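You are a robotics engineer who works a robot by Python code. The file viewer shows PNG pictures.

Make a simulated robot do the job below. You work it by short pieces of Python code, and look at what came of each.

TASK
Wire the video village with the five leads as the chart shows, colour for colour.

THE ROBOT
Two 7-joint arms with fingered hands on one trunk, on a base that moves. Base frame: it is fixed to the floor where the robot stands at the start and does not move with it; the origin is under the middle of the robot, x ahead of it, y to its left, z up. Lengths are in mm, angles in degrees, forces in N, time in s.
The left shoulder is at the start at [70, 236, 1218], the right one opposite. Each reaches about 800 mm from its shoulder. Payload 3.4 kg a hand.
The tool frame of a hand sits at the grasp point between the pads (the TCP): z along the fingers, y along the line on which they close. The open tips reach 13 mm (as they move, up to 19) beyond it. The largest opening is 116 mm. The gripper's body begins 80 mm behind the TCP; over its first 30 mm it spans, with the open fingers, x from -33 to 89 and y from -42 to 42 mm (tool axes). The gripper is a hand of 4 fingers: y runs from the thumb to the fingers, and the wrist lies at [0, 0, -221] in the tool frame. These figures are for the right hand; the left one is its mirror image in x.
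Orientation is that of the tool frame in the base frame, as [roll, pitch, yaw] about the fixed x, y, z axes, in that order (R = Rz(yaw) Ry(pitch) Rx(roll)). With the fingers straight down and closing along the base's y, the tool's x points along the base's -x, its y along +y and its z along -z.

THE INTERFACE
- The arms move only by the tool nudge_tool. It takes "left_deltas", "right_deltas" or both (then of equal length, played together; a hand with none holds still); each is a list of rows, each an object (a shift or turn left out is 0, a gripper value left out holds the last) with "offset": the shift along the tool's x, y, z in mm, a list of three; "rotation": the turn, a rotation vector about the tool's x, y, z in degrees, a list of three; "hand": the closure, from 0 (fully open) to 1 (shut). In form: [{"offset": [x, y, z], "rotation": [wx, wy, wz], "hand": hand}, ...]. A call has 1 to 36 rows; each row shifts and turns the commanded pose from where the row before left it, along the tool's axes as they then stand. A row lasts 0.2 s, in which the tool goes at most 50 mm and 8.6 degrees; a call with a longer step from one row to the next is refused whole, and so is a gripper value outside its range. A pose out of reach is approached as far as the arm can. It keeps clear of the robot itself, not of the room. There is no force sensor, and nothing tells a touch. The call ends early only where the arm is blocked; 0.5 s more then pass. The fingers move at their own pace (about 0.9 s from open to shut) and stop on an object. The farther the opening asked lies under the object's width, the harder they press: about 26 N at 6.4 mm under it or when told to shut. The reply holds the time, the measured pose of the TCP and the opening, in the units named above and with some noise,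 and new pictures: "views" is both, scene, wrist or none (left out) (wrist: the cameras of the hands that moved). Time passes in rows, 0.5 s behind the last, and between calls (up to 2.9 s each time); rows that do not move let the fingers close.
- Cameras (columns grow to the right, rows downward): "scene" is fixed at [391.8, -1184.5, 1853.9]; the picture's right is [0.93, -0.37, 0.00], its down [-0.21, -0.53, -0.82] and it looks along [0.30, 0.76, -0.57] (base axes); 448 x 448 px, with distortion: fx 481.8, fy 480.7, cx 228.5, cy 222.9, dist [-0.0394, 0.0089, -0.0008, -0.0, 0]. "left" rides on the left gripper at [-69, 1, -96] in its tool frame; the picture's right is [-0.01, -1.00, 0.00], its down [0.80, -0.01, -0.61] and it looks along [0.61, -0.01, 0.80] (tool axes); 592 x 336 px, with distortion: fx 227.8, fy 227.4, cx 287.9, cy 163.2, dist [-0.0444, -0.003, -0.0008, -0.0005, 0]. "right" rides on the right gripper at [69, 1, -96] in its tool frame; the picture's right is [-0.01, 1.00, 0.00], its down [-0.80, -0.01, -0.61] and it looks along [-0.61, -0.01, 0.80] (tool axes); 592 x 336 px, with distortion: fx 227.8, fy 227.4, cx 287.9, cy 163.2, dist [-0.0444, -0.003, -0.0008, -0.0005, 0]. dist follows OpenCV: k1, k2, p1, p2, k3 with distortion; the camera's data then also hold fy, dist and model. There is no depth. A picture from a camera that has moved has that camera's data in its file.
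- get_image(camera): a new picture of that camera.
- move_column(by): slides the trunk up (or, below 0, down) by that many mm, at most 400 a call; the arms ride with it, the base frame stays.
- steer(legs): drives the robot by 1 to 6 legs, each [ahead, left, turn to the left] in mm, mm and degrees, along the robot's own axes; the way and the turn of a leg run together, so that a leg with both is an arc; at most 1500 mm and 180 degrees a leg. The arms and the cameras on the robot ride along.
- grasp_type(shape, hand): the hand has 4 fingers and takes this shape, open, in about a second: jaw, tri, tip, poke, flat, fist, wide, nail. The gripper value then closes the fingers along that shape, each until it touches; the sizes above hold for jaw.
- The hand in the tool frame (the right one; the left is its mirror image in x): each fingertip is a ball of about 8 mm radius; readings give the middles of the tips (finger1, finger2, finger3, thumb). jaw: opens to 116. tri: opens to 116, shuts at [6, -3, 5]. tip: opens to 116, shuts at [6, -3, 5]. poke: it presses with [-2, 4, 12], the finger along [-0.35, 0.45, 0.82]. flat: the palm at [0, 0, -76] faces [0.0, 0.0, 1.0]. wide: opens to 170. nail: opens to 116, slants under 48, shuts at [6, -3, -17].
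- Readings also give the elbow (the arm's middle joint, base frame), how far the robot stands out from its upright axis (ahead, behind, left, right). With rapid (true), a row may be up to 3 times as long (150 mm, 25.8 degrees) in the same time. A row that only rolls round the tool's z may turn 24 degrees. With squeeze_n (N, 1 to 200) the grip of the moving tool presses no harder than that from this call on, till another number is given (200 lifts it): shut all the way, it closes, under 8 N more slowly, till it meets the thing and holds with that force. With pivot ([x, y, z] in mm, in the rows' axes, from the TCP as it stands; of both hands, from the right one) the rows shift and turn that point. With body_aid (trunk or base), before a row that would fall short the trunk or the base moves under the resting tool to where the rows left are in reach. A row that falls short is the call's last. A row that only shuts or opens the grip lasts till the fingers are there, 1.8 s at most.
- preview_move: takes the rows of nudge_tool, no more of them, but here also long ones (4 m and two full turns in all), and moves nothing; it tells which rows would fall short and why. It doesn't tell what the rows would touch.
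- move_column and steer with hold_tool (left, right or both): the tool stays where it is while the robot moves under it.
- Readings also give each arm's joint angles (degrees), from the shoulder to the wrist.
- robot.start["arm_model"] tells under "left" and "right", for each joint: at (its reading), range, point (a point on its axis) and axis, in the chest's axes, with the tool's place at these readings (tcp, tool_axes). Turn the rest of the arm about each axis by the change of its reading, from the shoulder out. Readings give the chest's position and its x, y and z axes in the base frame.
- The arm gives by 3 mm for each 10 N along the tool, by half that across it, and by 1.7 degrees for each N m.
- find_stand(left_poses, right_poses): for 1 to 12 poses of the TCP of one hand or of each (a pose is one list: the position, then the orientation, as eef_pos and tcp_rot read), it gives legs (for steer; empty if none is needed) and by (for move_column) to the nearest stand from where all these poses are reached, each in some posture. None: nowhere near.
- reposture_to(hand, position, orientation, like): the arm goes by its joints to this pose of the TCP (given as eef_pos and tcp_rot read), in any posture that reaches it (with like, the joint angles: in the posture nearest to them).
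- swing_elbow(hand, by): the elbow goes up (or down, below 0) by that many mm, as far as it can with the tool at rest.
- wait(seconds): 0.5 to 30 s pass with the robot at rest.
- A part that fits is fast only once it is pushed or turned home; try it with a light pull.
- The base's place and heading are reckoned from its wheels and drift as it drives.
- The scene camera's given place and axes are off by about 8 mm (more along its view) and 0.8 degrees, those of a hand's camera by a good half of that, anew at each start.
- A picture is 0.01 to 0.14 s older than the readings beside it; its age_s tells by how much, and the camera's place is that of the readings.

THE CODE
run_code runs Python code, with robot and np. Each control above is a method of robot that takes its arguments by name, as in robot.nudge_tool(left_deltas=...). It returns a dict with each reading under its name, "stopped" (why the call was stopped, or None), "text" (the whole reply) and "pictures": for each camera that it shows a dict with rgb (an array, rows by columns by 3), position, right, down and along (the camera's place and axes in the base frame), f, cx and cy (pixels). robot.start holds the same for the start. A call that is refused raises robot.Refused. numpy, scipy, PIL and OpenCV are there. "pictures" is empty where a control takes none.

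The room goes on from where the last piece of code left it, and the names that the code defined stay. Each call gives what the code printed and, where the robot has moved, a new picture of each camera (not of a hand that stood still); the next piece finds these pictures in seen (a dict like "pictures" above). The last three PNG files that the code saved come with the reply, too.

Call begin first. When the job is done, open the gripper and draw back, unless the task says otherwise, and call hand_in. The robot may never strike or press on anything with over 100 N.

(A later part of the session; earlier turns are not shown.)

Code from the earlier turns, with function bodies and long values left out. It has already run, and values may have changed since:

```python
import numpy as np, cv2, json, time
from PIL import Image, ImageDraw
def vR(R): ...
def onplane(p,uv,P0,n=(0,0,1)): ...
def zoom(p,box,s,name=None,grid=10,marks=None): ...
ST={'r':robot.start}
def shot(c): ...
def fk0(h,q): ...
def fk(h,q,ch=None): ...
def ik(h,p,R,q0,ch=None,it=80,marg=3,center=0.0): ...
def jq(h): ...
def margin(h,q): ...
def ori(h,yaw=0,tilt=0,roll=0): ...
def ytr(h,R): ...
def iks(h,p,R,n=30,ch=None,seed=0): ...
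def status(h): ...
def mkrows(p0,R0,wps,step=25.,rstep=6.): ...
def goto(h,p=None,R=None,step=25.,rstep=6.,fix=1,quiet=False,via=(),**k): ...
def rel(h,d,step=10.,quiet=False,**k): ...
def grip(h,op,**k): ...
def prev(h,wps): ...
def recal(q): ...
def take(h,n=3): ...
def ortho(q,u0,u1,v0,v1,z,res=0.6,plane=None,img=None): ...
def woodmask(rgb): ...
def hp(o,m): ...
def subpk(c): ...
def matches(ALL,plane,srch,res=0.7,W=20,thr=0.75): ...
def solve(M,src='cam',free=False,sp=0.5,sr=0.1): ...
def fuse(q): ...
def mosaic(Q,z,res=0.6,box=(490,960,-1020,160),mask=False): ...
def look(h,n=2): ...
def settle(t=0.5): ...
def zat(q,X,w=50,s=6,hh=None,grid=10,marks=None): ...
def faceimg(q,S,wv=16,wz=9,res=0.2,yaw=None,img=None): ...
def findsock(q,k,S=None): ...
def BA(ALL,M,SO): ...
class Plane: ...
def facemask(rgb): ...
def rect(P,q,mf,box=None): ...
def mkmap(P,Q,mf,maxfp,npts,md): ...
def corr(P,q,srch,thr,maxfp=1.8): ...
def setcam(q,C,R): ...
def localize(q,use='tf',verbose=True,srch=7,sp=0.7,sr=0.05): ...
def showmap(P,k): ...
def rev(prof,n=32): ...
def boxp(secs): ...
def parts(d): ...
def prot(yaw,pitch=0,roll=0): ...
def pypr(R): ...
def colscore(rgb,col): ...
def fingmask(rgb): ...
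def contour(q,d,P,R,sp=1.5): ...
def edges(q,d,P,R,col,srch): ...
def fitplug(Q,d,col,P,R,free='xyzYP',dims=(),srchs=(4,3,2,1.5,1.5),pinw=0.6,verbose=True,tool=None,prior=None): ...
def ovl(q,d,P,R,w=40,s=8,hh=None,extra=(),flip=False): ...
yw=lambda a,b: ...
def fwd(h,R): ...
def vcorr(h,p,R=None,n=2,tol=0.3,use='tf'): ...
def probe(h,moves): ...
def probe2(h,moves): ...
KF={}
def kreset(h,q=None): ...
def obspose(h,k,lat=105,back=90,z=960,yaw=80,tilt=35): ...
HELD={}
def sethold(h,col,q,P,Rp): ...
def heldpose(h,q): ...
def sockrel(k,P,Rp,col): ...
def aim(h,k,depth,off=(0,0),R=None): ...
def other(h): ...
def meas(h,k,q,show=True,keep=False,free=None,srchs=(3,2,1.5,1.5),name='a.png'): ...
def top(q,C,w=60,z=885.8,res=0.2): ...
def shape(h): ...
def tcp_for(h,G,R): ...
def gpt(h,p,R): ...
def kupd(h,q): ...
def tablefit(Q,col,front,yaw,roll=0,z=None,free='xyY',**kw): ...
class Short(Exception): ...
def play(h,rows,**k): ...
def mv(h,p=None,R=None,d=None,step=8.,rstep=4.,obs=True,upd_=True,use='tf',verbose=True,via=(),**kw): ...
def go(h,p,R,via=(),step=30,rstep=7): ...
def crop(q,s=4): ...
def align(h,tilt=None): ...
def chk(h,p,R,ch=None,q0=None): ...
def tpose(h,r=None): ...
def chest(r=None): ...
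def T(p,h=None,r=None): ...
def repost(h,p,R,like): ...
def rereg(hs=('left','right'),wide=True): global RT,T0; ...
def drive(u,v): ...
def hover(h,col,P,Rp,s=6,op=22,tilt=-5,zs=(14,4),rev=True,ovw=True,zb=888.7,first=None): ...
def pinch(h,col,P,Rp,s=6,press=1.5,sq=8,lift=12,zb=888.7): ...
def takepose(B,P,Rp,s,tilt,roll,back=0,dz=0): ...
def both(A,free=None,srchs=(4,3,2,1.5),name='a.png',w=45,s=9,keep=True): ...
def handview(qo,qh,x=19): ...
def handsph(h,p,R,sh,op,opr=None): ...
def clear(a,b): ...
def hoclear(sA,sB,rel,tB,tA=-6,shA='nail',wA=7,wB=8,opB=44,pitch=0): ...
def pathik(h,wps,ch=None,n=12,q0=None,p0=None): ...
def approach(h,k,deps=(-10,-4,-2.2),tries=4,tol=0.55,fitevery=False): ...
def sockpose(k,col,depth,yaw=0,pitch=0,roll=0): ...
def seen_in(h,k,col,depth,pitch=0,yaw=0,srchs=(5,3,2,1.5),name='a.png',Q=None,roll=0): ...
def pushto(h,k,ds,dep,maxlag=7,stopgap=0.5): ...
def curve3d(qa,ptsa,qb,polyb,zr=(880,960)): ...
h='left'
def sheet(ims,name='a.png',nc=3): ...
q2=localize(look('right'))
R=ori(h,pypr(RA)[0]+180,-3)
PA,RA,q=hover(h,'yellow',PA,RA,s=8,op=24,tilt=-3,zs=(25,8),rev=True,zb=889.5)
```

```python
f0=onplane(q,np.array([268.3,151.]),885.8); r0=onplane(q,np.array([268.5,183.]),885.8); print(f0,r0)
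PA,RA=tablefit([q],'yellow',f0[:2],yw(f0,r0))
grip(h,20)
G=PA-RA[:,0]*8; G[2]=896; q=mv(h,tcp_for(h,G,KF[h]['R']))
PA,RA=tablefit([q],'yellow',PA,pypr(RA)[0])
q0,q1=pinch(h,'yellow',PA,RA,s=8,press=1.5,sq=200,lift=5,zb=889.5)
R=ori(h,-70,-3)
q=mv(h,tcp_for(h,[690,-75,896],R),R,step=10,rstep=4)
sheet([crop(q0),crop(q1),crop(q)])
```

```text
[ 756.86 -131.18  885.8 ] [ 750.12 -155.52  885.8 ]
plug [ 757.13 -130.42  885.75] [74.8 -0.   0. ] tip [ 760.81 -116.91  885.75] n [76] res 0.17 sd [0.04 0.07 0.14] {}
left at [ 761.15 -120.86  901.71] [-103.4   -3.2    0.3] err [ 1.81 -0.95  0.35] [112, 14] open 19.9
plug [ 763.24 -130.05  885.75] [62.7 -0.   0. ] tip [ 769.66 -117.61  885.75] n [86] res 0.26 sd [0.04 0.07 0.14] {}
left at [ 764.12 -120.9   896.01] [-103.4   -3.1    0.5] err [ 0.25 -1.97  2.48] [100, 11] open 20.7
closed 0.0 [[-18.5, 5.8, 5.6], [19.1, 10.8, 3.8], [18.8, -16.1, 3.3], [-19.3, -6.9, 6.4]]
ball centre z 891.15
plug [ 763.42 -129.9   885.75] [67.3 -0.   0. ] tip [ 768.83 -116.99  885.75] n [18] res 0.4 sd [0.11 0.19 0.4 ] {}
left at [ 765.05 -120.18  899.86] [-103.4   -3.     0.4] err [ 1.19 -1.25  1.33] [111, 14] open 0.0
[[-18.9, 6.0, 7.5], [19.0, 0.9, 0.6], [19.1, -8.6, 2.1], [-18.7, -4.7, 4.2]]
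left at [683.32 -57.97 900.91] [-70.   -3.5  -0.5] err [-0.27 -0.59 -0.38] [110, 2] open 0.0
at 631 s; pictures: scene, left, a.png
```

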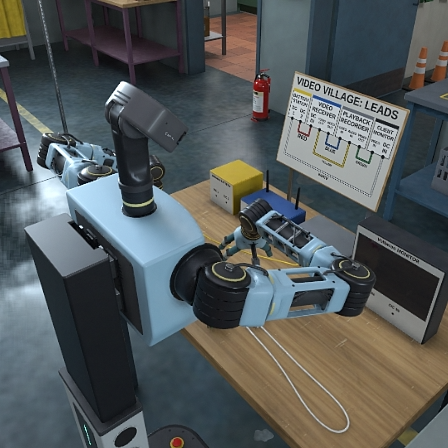

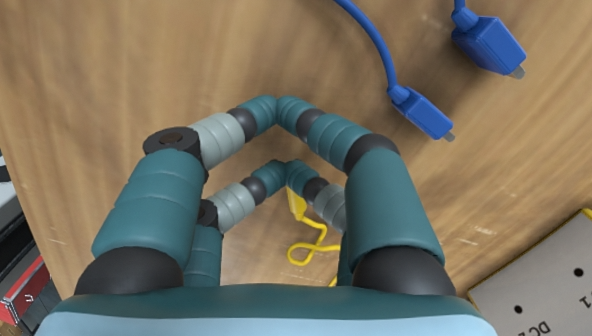

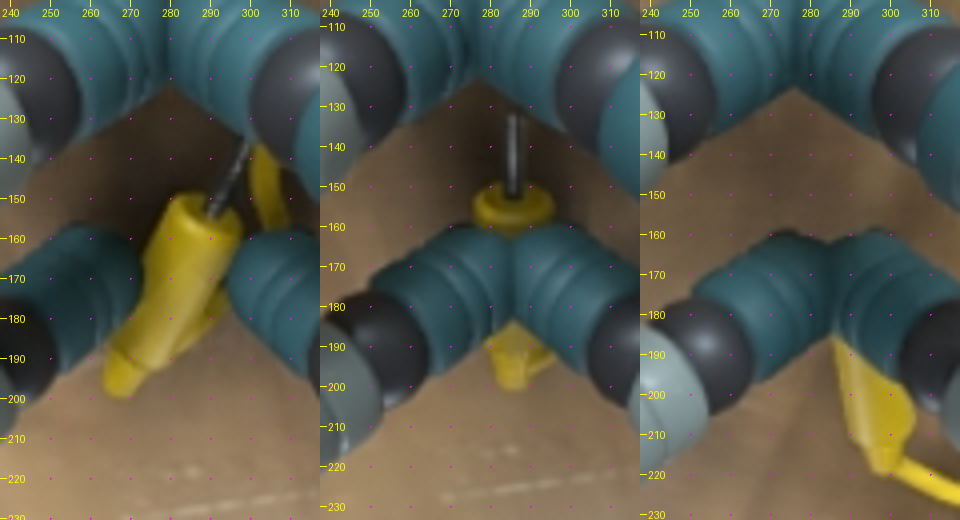

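```python
mv(h,d=[0,0,45],obs=False); grip(h,116)
go(h,(730,-110,960),ori(h,-70,-5)); q=localize(look(h))
sheet([top(q,(740,-130),90)])
```

```text
left p [ 729.2 -109.7  960.9] ytr [-70.   -4.8  -0.1] open 115.6 q [83.6, 86.3, -97.0, 109.2, 81.6, -80.8, -135.5] elb [ 450.  -37. 1251.] chest [ 335. -541. 1260.] t 635.8
loc left [-0.61 -0.18 -0.07 -0.02  0.14 -0.01] [194, 8] 0.1 tcp [ 728.64 -109.39  960.82] [-69.95  -4.82  -0.24]
at 636 s; pictures: scene, left, a.png
```

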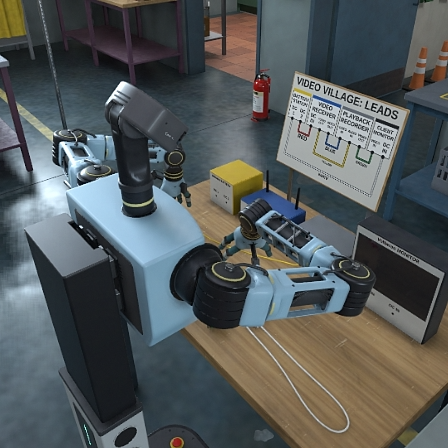

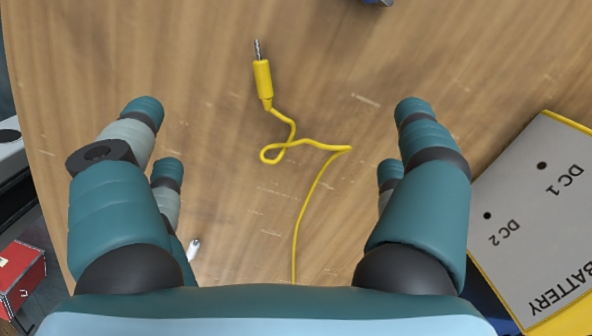

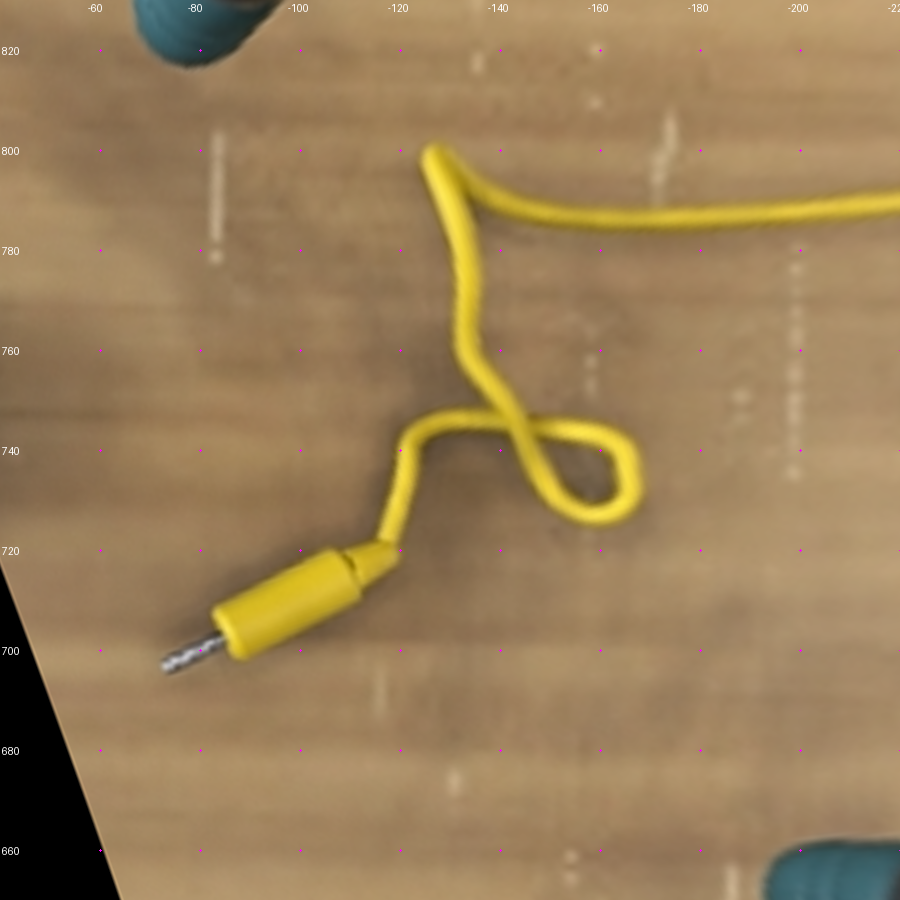

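```python
PA,RA=tablefit([q],'yellow',(703,-86),115,srchs=(6,4,3,2,1.5))
PA,RA,q=hover(h,'yellow',PA,RA,s=9,op=22,tilt=-2,zs=(25,10,4),rev=True,zb=889.5,ovw=False)
q0,q1=pinch(h,'yellow',PA,RA,s=9,press=1.5,sq=200,lift=6,zb=889.5)
ims=[crop(q0),crop(q1)]
R=ori(h,-58,-2); print(pathik(h,[(tcp_for(h,[570,-30,905],R),R)]))
if ST['r']['left_fingertips'][1][1]>8.5:
    q=mv(h,tcp_for(h,[630,-50,902],R),R,step=10,rstep=4); ims.append(crop(q))
sheet(ims)
```

```text
plug [702.91 -85.19 885.75] [117.8  -0.    0. ] tip [696.39 -72.8  885.75] n [103] res 0.25 sd [0.05 0.08 0.16] {}
left at [698.41 -74.26 916.32] [-61.9  -2.3   0.2] err [ 0.08  2.22 -3.25] [97, 6] open 21.2
plug [702.92 -85.47 885.75] [117.6  -0.    0. ] tip [696.43 -73.07 885.75] n [87] res 0.19 sd [0.05 0.07 0.14] {}
left at [698.68 -76.29 906.07] [-62.5  -1.8   0.3] err [0.32 0.47 1.51] [94, 6] open 21.2
plug [702.76 -85.31 885.75] [117.7  -0.    0. ] tip [696.26 -72.91 885.75] n [85] res 0.21 sd [0.06 0.09 0.14] {}
left at [697.93 -77.52 898.71] [-62.5  -1.8   0.2] err [-0.26 -0.93  0.15] [81, 4] open 21.2
plug [702.9  -85.37 885.75] [117.1  -0.    0. ] tip [696.51 -72.91 885.75] n [85] res 0.27 sd [0.05 0.08 0.14] {}
left at [697.2  -76.77 894.33] [-62.5  -1.7   0.1] err [-1.07 -0.1   1.34] [79, 3] open 21.7
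closed 4.0 [[-19.6, 4.6, 2.8], [18.9, 10.6, 3.7], [19.2, -9.0, 4.2], [-18.7, -5.3, 2.8]]
ball centre z 889.54
plug [701.04 -86.95 885.75] [119.7  -0.    0. ] tip [694.11 -74.79 885.75] n [54] res 0.48 sd [0.07 0.07 0.2 ] {}
left at [697.97 -76.59 899.51] [-62.5  -1.8   0.2] err [-0.3   0.07  0.52] [88, 3] open 3.9
[[-19.6, 4.6, 2.8], [18.9, 10.6, 3.7], [19.2, -9.0, 4.2], [-18.7, -5.3, 2.8]]
{'q': array([  54.,  117.,  -92.,  117.,   87.,  -53., -146.]), 'marg': np.float64(26.0), 'err': np.float64(0.0), 'dq': np.float64(3.0), 'j6min': np.float64(53.0), 'j4min': np.float64(107.0)}
left at [619.3  -34.42 907.97] [-58.2  -1.9   0.1] err [-0.72 -0.39  1.01] [71, 1] open 3.9
at 647 s; pictures: scene, left, a.png
```

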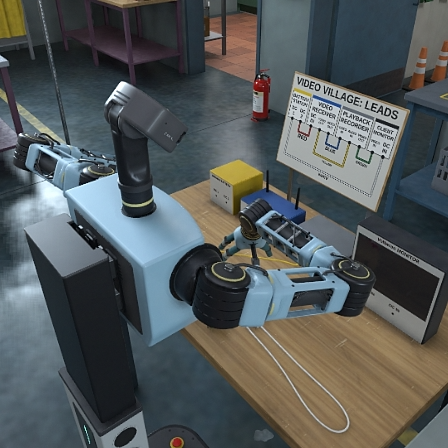

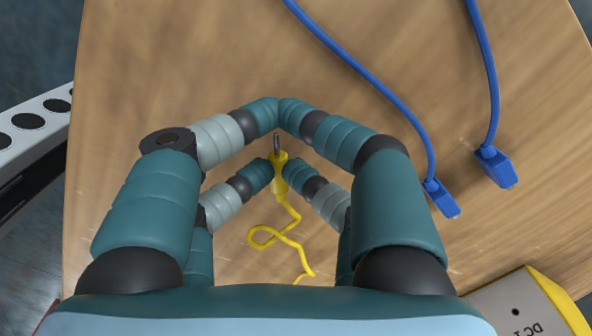

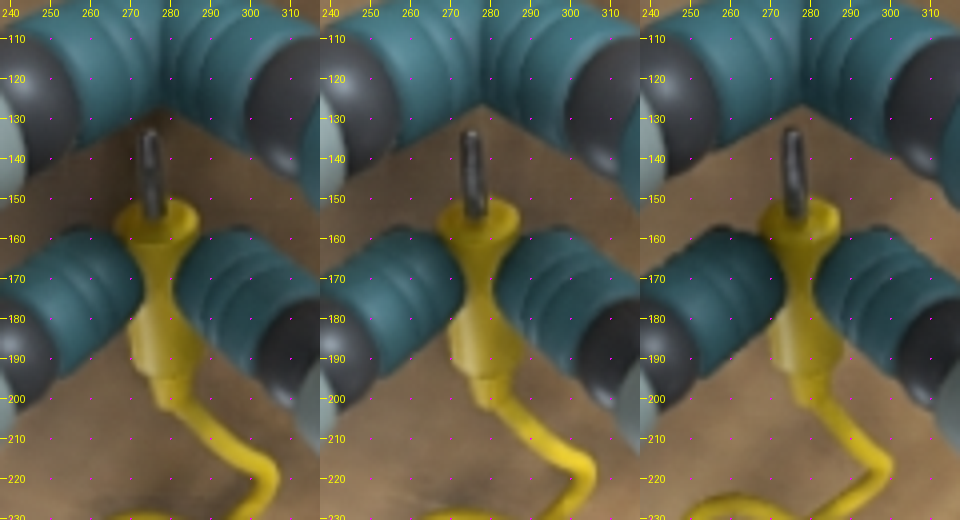

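```python
ims=[]
for g in ([605,-36,915],[585,-24,922],[565,-12,925]):
    q=mv(h,tcp_for(h,g,R),R,step=6); ims.append(np.array(zoom(q,(220,130,350,290),4)))
    if ST['r']['left_fingertips'][1][1]<8: break
sheet(ims)
```

```text
left at [595.71 -20.35 920.35] [-58.2  -2.    0. ] err [ 0.7  -0.33  0.39] [67, 2] open 3.9
left at [575.7   -8.43 926.9 ] [-58.2  -1.9   0. ] err [ 0.69 -0.41 -0.06] [55, 0] open 3.9
left at [554.17   4.77 929.46] [-58.2  -1.9   0. ] err [-0.84  0.79 -0.5 ] [39, 0] open 3.9
at 651 s; pictures: scene, left, a.png
```

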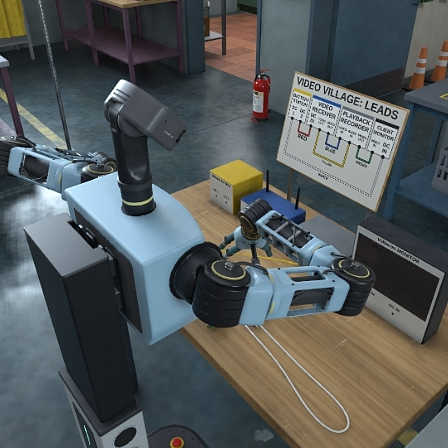

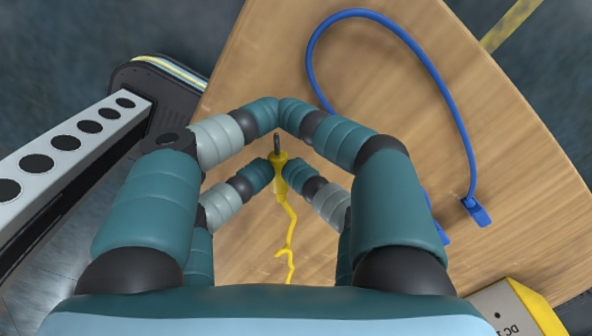

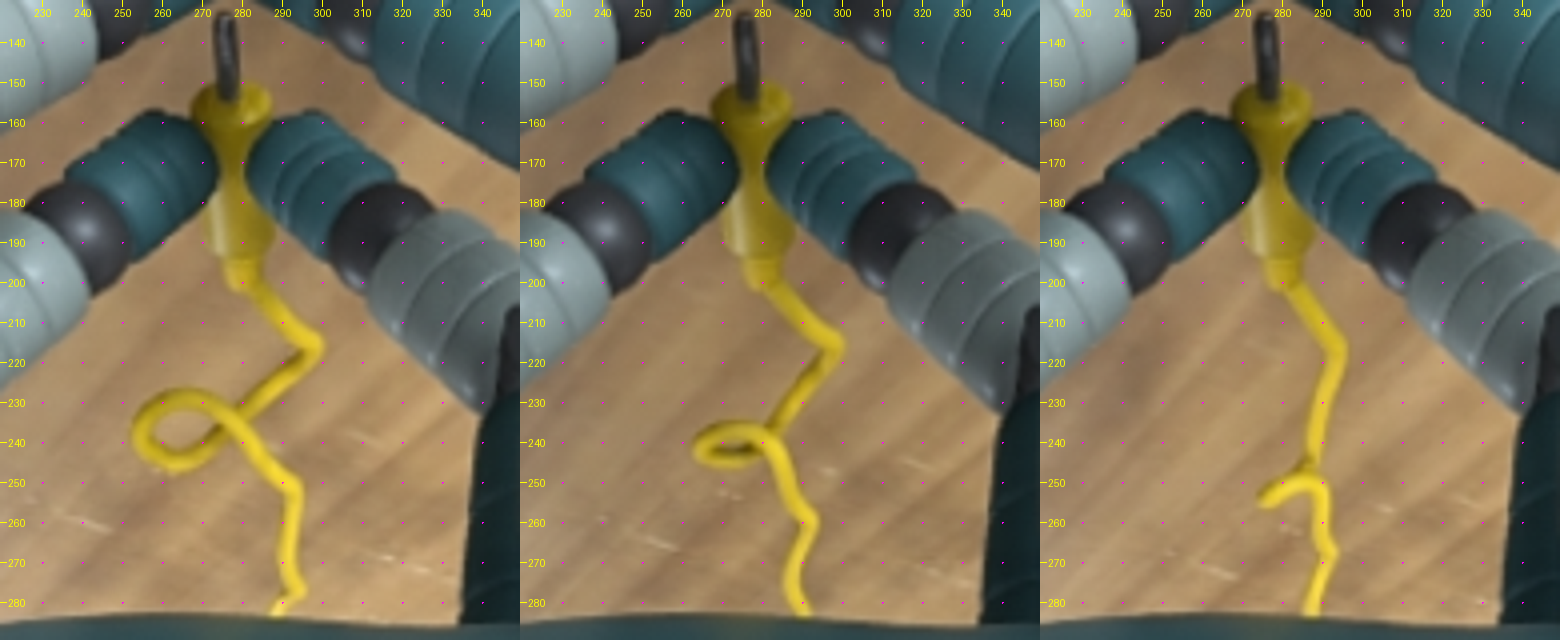

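```python
go('right',(720,-430,1010),ori('right',95,25))
ims=[look('right')['rgb']]
for g in ([555,3,928],[547,17,930]):
    q=mv(h,tcp_for(h,g,R),R,step=6); ims.append(np.array(zoom(q,(220,130,350,290),3))); ims.append(look('right')['rgb'])
    if ST['r']['left_fingertips'][1][1]<8: break
sheet(ims)
```

```text
right p [ 722.6 -431.  1010. ] ytr [95.  24.7 -0.2] open 115.7 q [77.4, 15.1, -85.6, 100.2, 82.9, -68.7, -102.0] elb [ 668. -826. 1200.] chest [ 334. -540. 1257.] t 653.3
left at [544.51  18.41 931.91] [-58.2  -2.    0. ] err [-0.5  -0.56 -1.05] [33, 0] open 3.9
left at [537.27  32.33 935.62] [-58.2  -1.9   0. ] err [ 0.26 -0.65  0.66] [25, 0] open 3.9
at 656 s; pictures: scene, right, left, a.png
```

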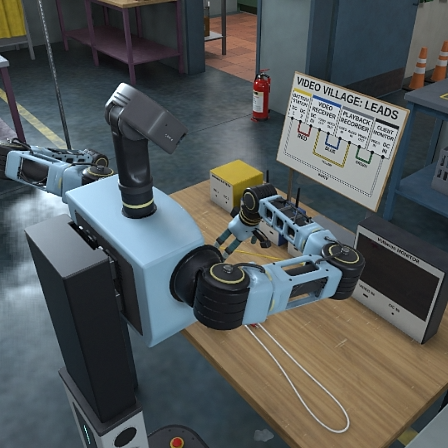

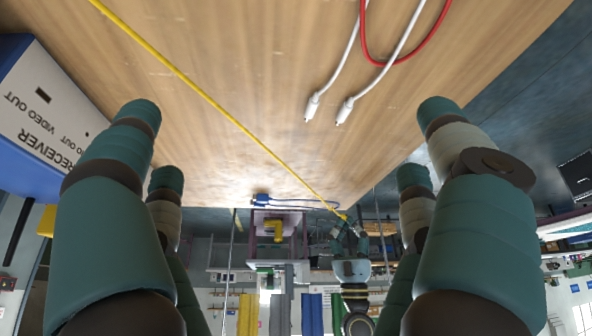

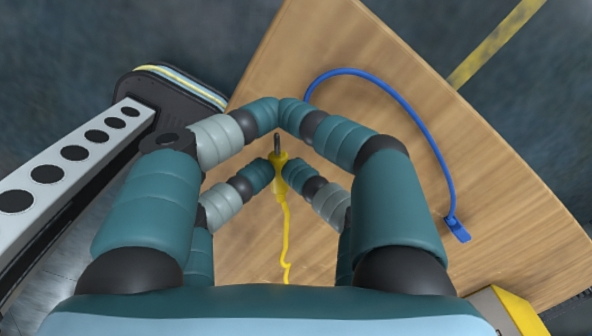

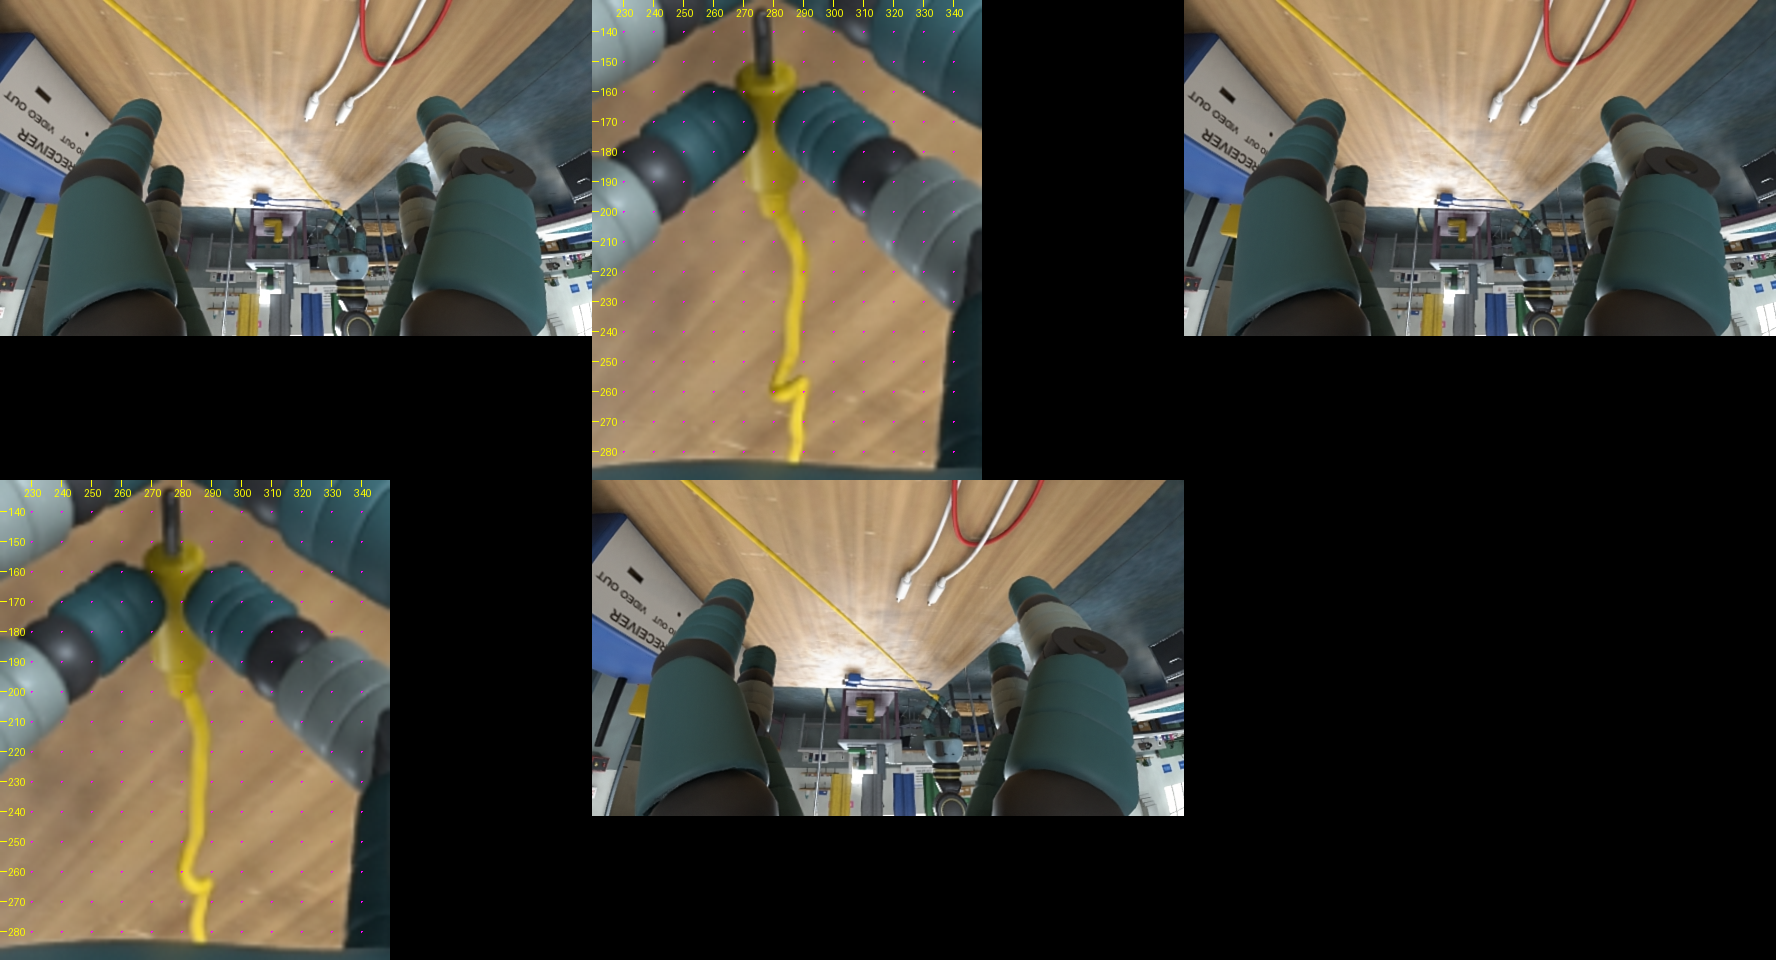

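```python
R=ori(h,-65,-2)
q=mv(h,tcp_for(h,[600,-45,890.5],R),R,step=8,via=[(tcp_for(h,[590,-35,905],R),R)])
grip(h,26); q=mv(h,d=[0,0,50],step=12); 
P,Rp=onplane(q,np.array([280,100.]),885.8),None
sheet([top(q,(620,-80),70)])
print(pathik(h,[(np.array([620,-70,960]),ori(h,20,0)),(np.array([612,-70,900]),ori(h,115,0)),(np.array([700,-100,930]),ori(h,60,0)),(np.array([880,-305,925]),ori(h,0,0))]))
```

```text
left at [591.38 -27.41 896.75] [-64.8  -2.1  -0.4] err [-0.65  0.52  1.29] [45, 1] open 0.2
left at [591.23 -27.05 946.33] [-64.7  -2.2  -0.3] err [-0.19  0.39 -0.36] [75, 1] open 25.7
{'q': array([ 68.,  40., -75.,  76.,  74., -86., -55.]), 'marg': np.float64(21.0), 'err': np.float64(0.0), 'dq': np.float64(9.0), 'j6min': np.float64(56.0), 'j4min': np.float64(76.0)}
at 662 s; pictures: scene, left, a.png
```

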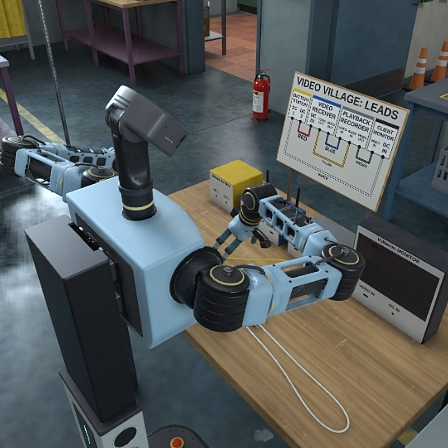

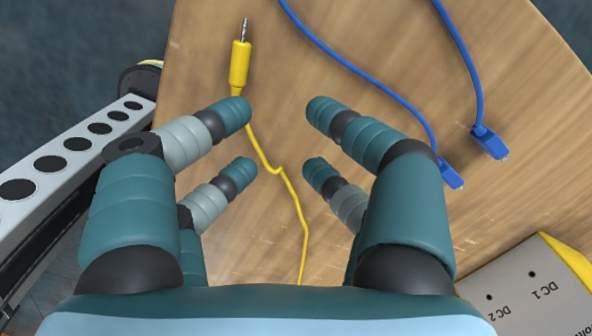

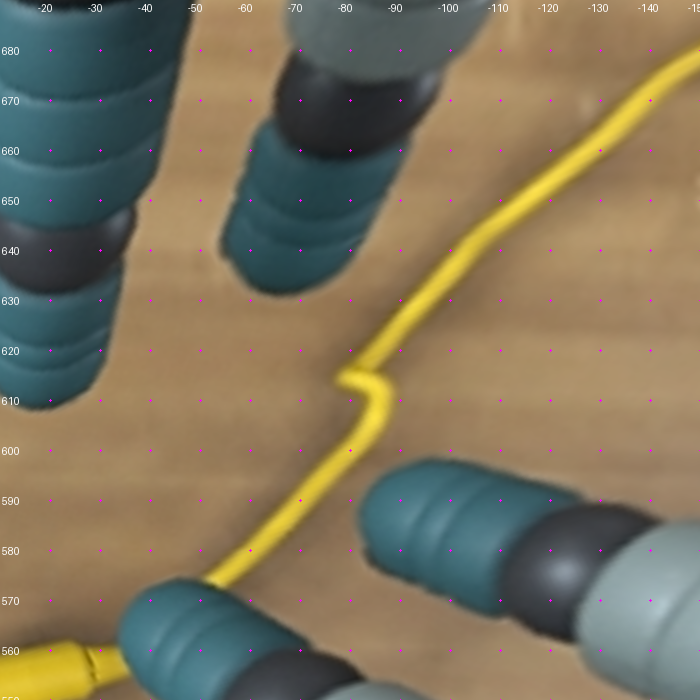

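```python
f0=onplane(q,np.array([241.5,46.]),885.8); r0=onplane(q,np.array([238,84.]),885.8)
PA,RA=tablefit([q],'yellow',f0[:2],yw(f0,r0),srchs=(6,4,3,2,1.5))
p,Ro=obspose('right','rxa',lat=120,z=965); go('right',p,Ro)
R=ori(h,pypr(RA)[0],0); G=PA-RA[:,0]*13
grip(h,30)
go(h,tcp_for(h,G+[0,0,55],R),R,via=[(np.array([590,-40,960]),ori(h,20,0))])
PA,RA,q=hover(h,'yellow',PA,RA,s=13,op=30,tilt=0,zs=(20,10,4),rev=False,zb=889.5)
```

```text
plug [550.98   0.47 885.75] [101.1  -0.    0. ] tip [548.28  14.21 885.75] n [104] res 0.25 sd [0.04 0.06 0.13] {}
right p [ 842.6 -427.2  966.1] ytr [78.9 34.8  0.2] open 115.7 q [69.8, 12.5, -82.6, 77.6, 80.8, -55.0, -108.7] elb [ 658. -814. 1167.] chest [ 335. -539. 1257.] t 663.2
left p [557.1 -32.2 946.6] ytr [101.1   0.1  -0.3] open 28.9 q [82.4, 125.7, -103.8, 123.8, 82.1, -70.7, 10.3] elb [ 269.  -70. 1269.] chest [ 335. -539. 1260.] t 669.3
left at [556.17 -30.09 914.72] [100.9   0.1  -0.2] err [-1.    0.84  0.92] [16, 0] open 28.9
plug [550.66   1.34 885.75] [101.2  -0.    0. ] tip [547.93  15.08 885.75] n [79] res 0.13 sd [0.05 0.09 0.15] {}
left at [558.02 -29.82 903.14] [100.8   0.1  -0.2] err [ 1.13  0.23 -0.66] [14, 0] open 28.9
plug [550.65   1.25 885.75] [101.1  -0.    0. ] tip [547.96  14.99 885.75] n [94] res 0.2 sd [0.04 0.08 0.13] {}
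left at [557.38 -29.75 896.98] [100.9   0.1  -0.3] err [ 0.57  0.4  -0.82] [13, 0] open 28.9
plug [550.72   1.24 885.75] [101.1  -0.    0. ] tip [548.03  14.97 885.75] n [94] res 0.17 sd [0.04 0.09 0.12] {}
at 672 s; pictures: scene, right, left, a.png
```

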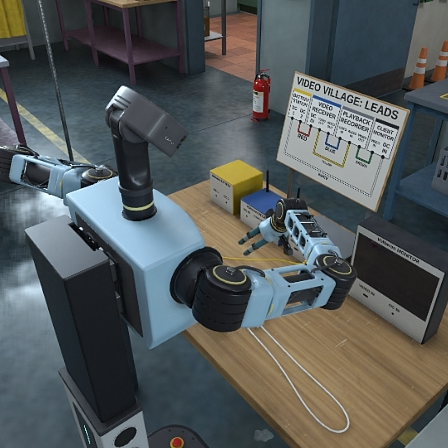

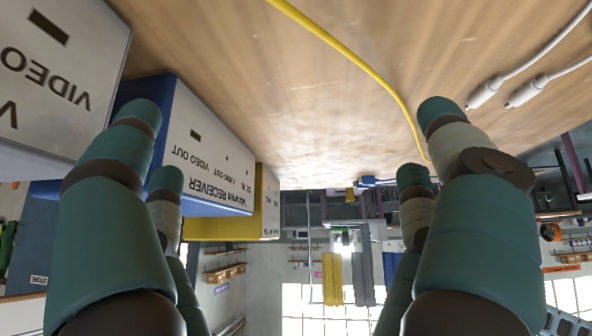

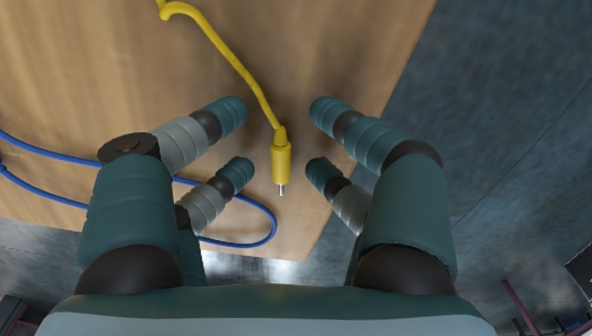

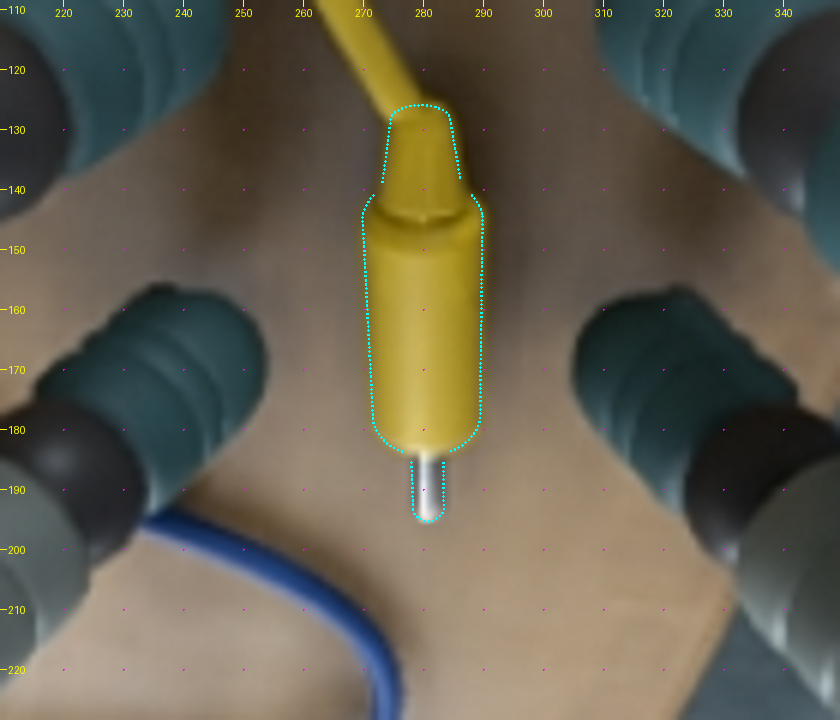

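```python
lib24 = r'''
def holding(h,thr=8.3):
    t=np.array(ST['r'][h+'_fingertips']); return (t[1,1]-t[2,1])/2>thr
def start_in(h,k,via=(),standoff=28,mintilt=-4,d_in=4.3,step=35,obs_go=None):
    col=HELD[h]['col']; R=align(h)
    if ytr(h,R)[1]<mintilt: R=ori(h,ytr(h,R)[0],mintilt)
    q=mv(h,aim(h,k,-standoff,R=R),R,step=step,rstep=8,via=via)
    if obs_go is not None: go(other(h),*obs_go); q=localize(look(h),verbose=False)
    if not holding(h): print('LOST'); return q
    q2,P,Rp=meas(h,k,q,keep=True,srchs=(4,3,2,1.5),name='b.png')
    a,b=sockrel(k,P,Rp,col); R=align(h)
    if ytr(h,R)[1]<mintilt: R=ori(h,ytr(h,R)[0],mintilt)
    if np.linalg.norm(vR(KF[h]['R'].T@R))<1.5: R=None
    q=mv(h,aim(h,k,-9,R=R),R)
    if not holding(h): print('LOST'); return q
    q2,P,Rp=meas(h,k,q,keep=True,name='b.png')
    q=approach(h,k,deps=(-2.5,),tries=3,tol=0.6)
    if not holding(h): print('LOST'); return q
    q=mv(h,aim(h,k,d_in),step=2.5,upd_=False); q2,P,Rp=meas(h,k,q); print('held',holding(h),'t',ST['r']['time_s'])
    return q
'''
open('lib24.py','w').write(lib24); exec(lib24)
k='rxa'
q0,q1=pinch(h,'yellow',PA,RA,s=13,press=1.5,sq=200,lift=20,zb=889.5); print('t',ST['r']['time_s'])
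sheet([crop(q0),crop(q1)],'c.png')
if holding(h): q=start_in(h,k,via=[(np.array([660,-80,940]),ori(h,50,0)),(np.array([790,-230,940]),ori(h,10,0))])
```

```text
left at [556.83 -30.11 894.01] [101.    0.2  -0.3] err [0.04 0.08 1.74] [13, 0] open 29.3
closed 3.7 [[-19.1, 12.3, 4.5], [18.9, 12.3, 4.6], [18.9, -12.0, 4.8], [-18.5, -8.6, 4.6]]
ball centre z 890.07
plug [551.3    1.51 885.75] [96.9 -0.   0. ] tip [549.61  15.41 885.75] n [74] res 0.3 sd [0.05 0.1  0.15] {}
left at [556.11 -29.2  911.52] [100.9   0.1  -0.3] err [-0.68  0.99 -0.75] [21, 0] open 0.0
[[-18.7, 9.3, 3.8], [19.3, 11.9, 4.3], [19.2, -10.2, 3.4], [-19.3, -2.5, 4.2]]
t 675.2
left at [ 862.45 -303.86  928.04] [ 3.3  0.1 -0.4] err [-0.13  1.8  -0.48] [54, 21] open 0.0
 tip(depth,left,up) rigid [-28.18   2.03  -0.54] [ 0.3 -0.1 -0.3]  fit [-28.26   2.59  -2.05] [ 2.2 -1.1 -0.3] obs [37, 13]
left at [ 881.93 -306.3   929.  ] [ 1.2  1.3 -0.3] err [ 0.47 -1.25 -0.22] [51, 19] open 0.0
 tip(depth,left,up) rigid [-8.48 -1.13 -0.12] [ 0.1  0.1 -0.1]  fit [-8.44 -1.21  0.6 ] [ 0.1  1.5 -0.1] obs [33, 13]
  tip [-2.79 -0.86  0.53] open 0.0
  tip [-1.4  -0.54  0.71]
  tip [-2.36  1.01 -0.24]
  tip [-2.37  0.04 -0.09]
left at [ 894.69 -306.5   928.52] [ 1.2  1.3 -0.3] err [ 0.   -1.17  0.16] [39, 12] open 0.0
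 tip(depth,left,up) rigid [ 4.32 -1.16  0.13] [ 0.1  1.5 -0.1]  fit [4.1  0.5  0.13] [ 2.7 -0.5 -0.1] obs [32, 12]
held False t 687.2
at 687 s; pictures: scene, left, c.png, b.png, a.png
```

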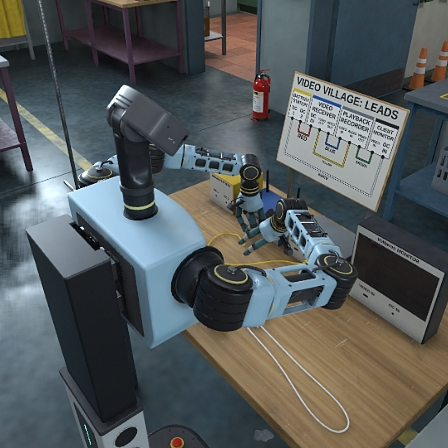

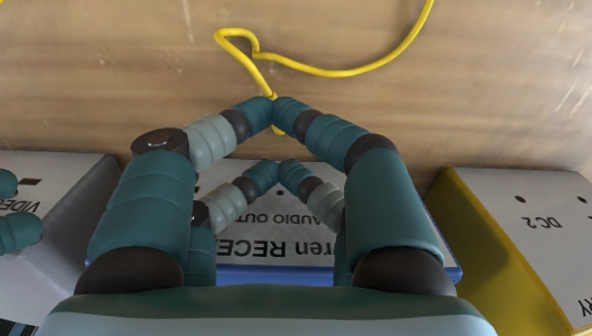

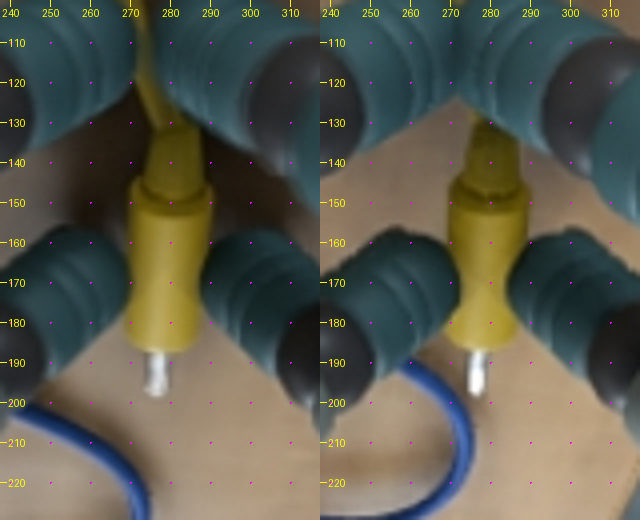

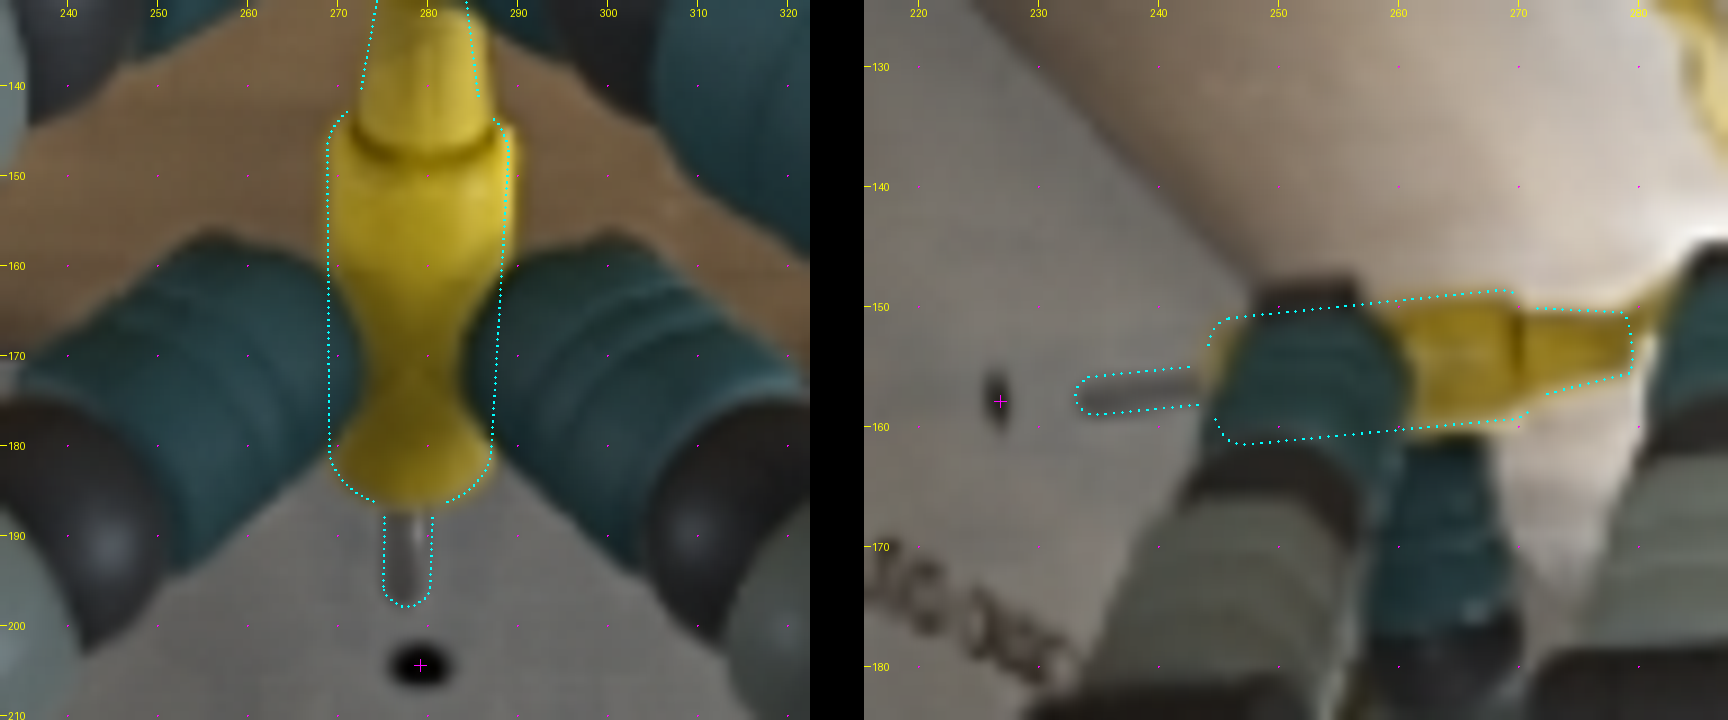

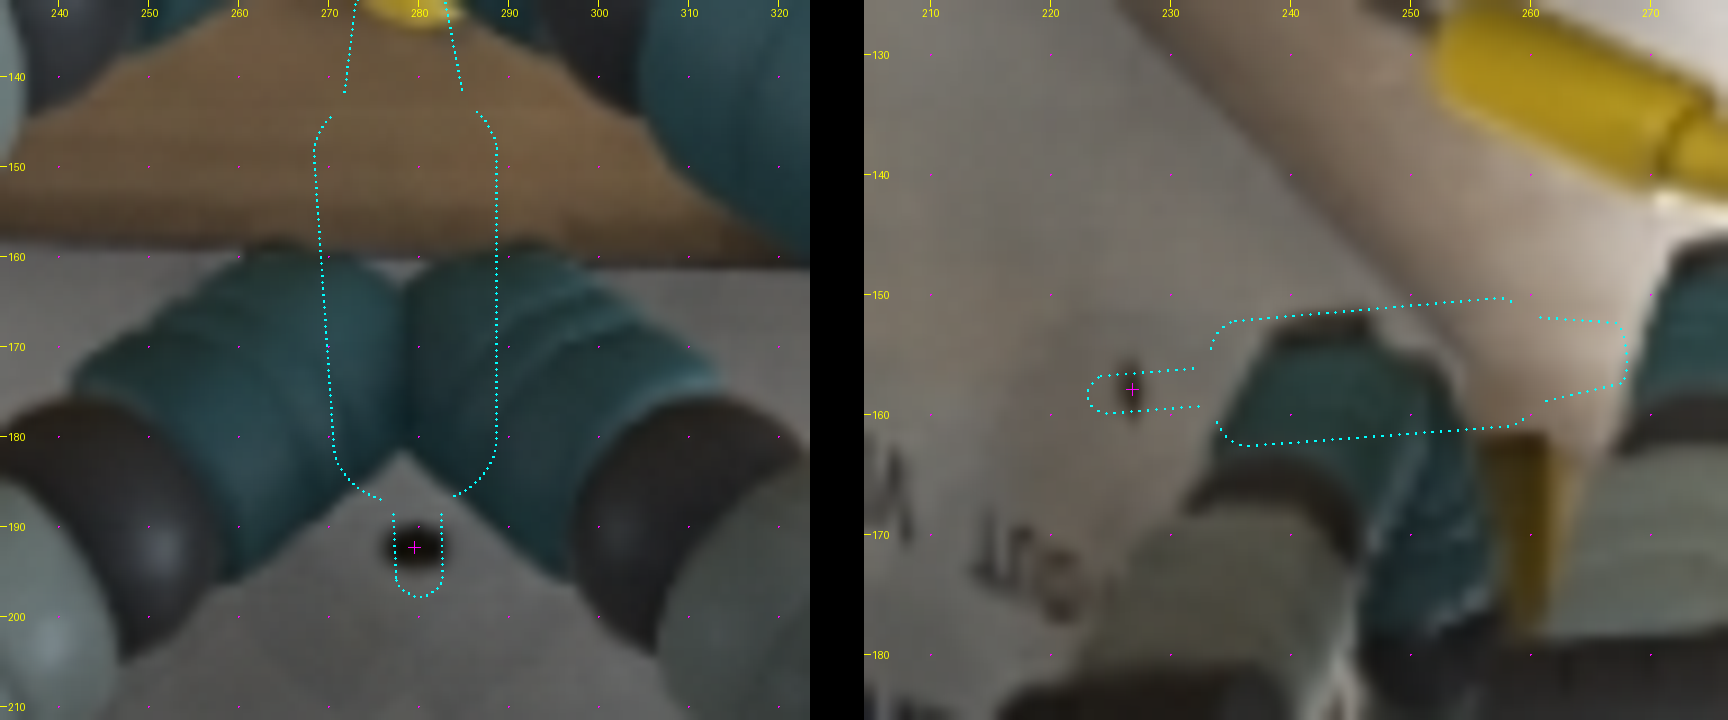

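```python
import inspect
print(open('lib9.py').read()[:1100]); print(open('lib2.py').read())
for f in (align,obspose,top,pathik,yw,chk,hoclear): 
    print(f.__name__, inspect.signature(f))
ql=localize(look('left')); qr=localize(look('right')); qs=look('scene')
Image.fromarray(np.vstack([cv2.resize(ql['rgb'],None,fx=2,fy=2,interpolation=cv2.INTER_CUBIC),cv2.resize(qr['rgb'],None,fx=2,fy=2,interpolation=cv2.INTER_CUBIC)])).save('a.png')
Image.fromarray(cv2.resize(qs['rgb'],None,fx=3,fy=3,interpolation=cv2.INTER_CUBIC)).save('b.png')
status('left');status('right'); print(ST['r']['left_fingertips'])
```

```text
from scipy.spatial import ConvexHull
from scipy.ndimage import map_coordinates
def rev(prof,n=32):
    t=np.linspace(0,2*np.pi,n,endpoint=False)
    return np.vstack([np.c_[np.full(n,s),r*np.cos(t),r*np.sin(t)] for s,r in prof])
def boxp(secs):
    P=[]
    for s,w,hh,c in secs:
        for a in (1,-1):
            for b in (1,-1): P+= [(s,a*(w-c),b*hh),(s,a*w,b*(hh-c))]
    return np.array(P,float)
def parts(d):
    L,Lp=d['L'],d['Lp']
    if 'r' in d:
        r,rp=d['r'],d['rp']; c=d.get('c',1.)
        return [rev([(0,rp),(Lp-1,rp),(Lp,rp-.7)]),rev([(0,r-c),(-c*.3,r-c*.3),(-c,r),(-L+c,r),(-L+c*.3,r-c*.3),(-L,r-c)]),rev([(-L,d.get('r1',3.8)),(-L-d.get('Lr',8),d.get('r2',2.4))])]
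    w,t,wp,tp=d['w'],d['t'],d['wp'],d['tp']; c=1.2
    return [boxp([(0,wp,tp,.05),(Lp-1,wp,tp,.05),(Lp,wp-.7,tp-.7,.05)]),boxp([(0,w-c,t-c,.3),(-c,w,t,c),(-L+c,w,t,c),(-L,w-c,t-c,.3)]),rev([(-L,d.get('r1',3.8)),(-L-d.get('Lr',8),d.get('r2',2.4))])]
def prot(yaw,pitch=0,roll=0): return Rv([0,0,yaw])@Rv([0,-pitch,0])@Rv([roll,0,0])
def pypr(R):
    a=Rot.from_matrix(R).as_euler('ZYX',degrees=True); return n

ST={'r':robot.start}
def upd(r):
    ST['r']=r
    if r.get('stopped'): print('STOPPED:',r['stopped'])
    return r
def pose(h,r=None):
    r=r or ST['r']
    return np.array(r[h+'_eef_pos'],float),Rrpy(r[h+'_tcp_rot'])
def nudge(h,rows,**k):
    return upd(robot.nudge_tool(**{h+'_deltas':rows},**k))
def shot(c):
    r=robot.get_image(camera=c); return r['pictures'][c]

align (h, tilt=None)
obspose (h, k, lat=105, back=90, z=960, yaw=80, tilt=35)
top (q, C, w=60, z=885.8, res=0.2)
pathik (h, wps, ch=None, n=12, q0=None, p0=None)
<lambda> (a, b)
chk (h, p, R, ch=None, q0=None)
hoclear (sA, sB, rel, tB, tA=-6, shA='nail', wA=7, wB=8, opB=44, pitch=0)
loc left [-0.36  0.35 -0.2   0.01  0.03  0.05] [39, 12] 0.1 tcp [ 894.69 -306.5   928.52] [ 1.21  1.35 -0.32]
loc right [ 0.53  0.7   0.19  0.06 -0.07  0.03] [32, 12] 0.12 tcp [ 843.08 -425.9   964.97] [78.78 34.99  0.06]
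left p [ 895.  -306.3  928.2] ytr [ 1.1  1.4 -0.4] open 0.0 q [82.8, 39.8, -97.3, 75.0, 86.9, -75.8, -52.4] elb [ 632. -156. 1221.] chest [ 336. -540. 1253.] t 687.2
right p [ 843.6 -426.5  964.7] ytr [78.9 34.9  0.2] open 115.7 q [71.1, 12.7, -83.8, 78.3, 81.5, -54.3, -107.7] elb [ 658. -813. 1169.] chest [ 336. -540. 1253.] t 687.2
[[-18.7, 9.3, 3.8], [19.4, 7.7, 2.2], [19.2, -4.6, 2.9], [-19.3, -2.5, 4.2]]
at 687 s; pictures: a.png, b.png
```

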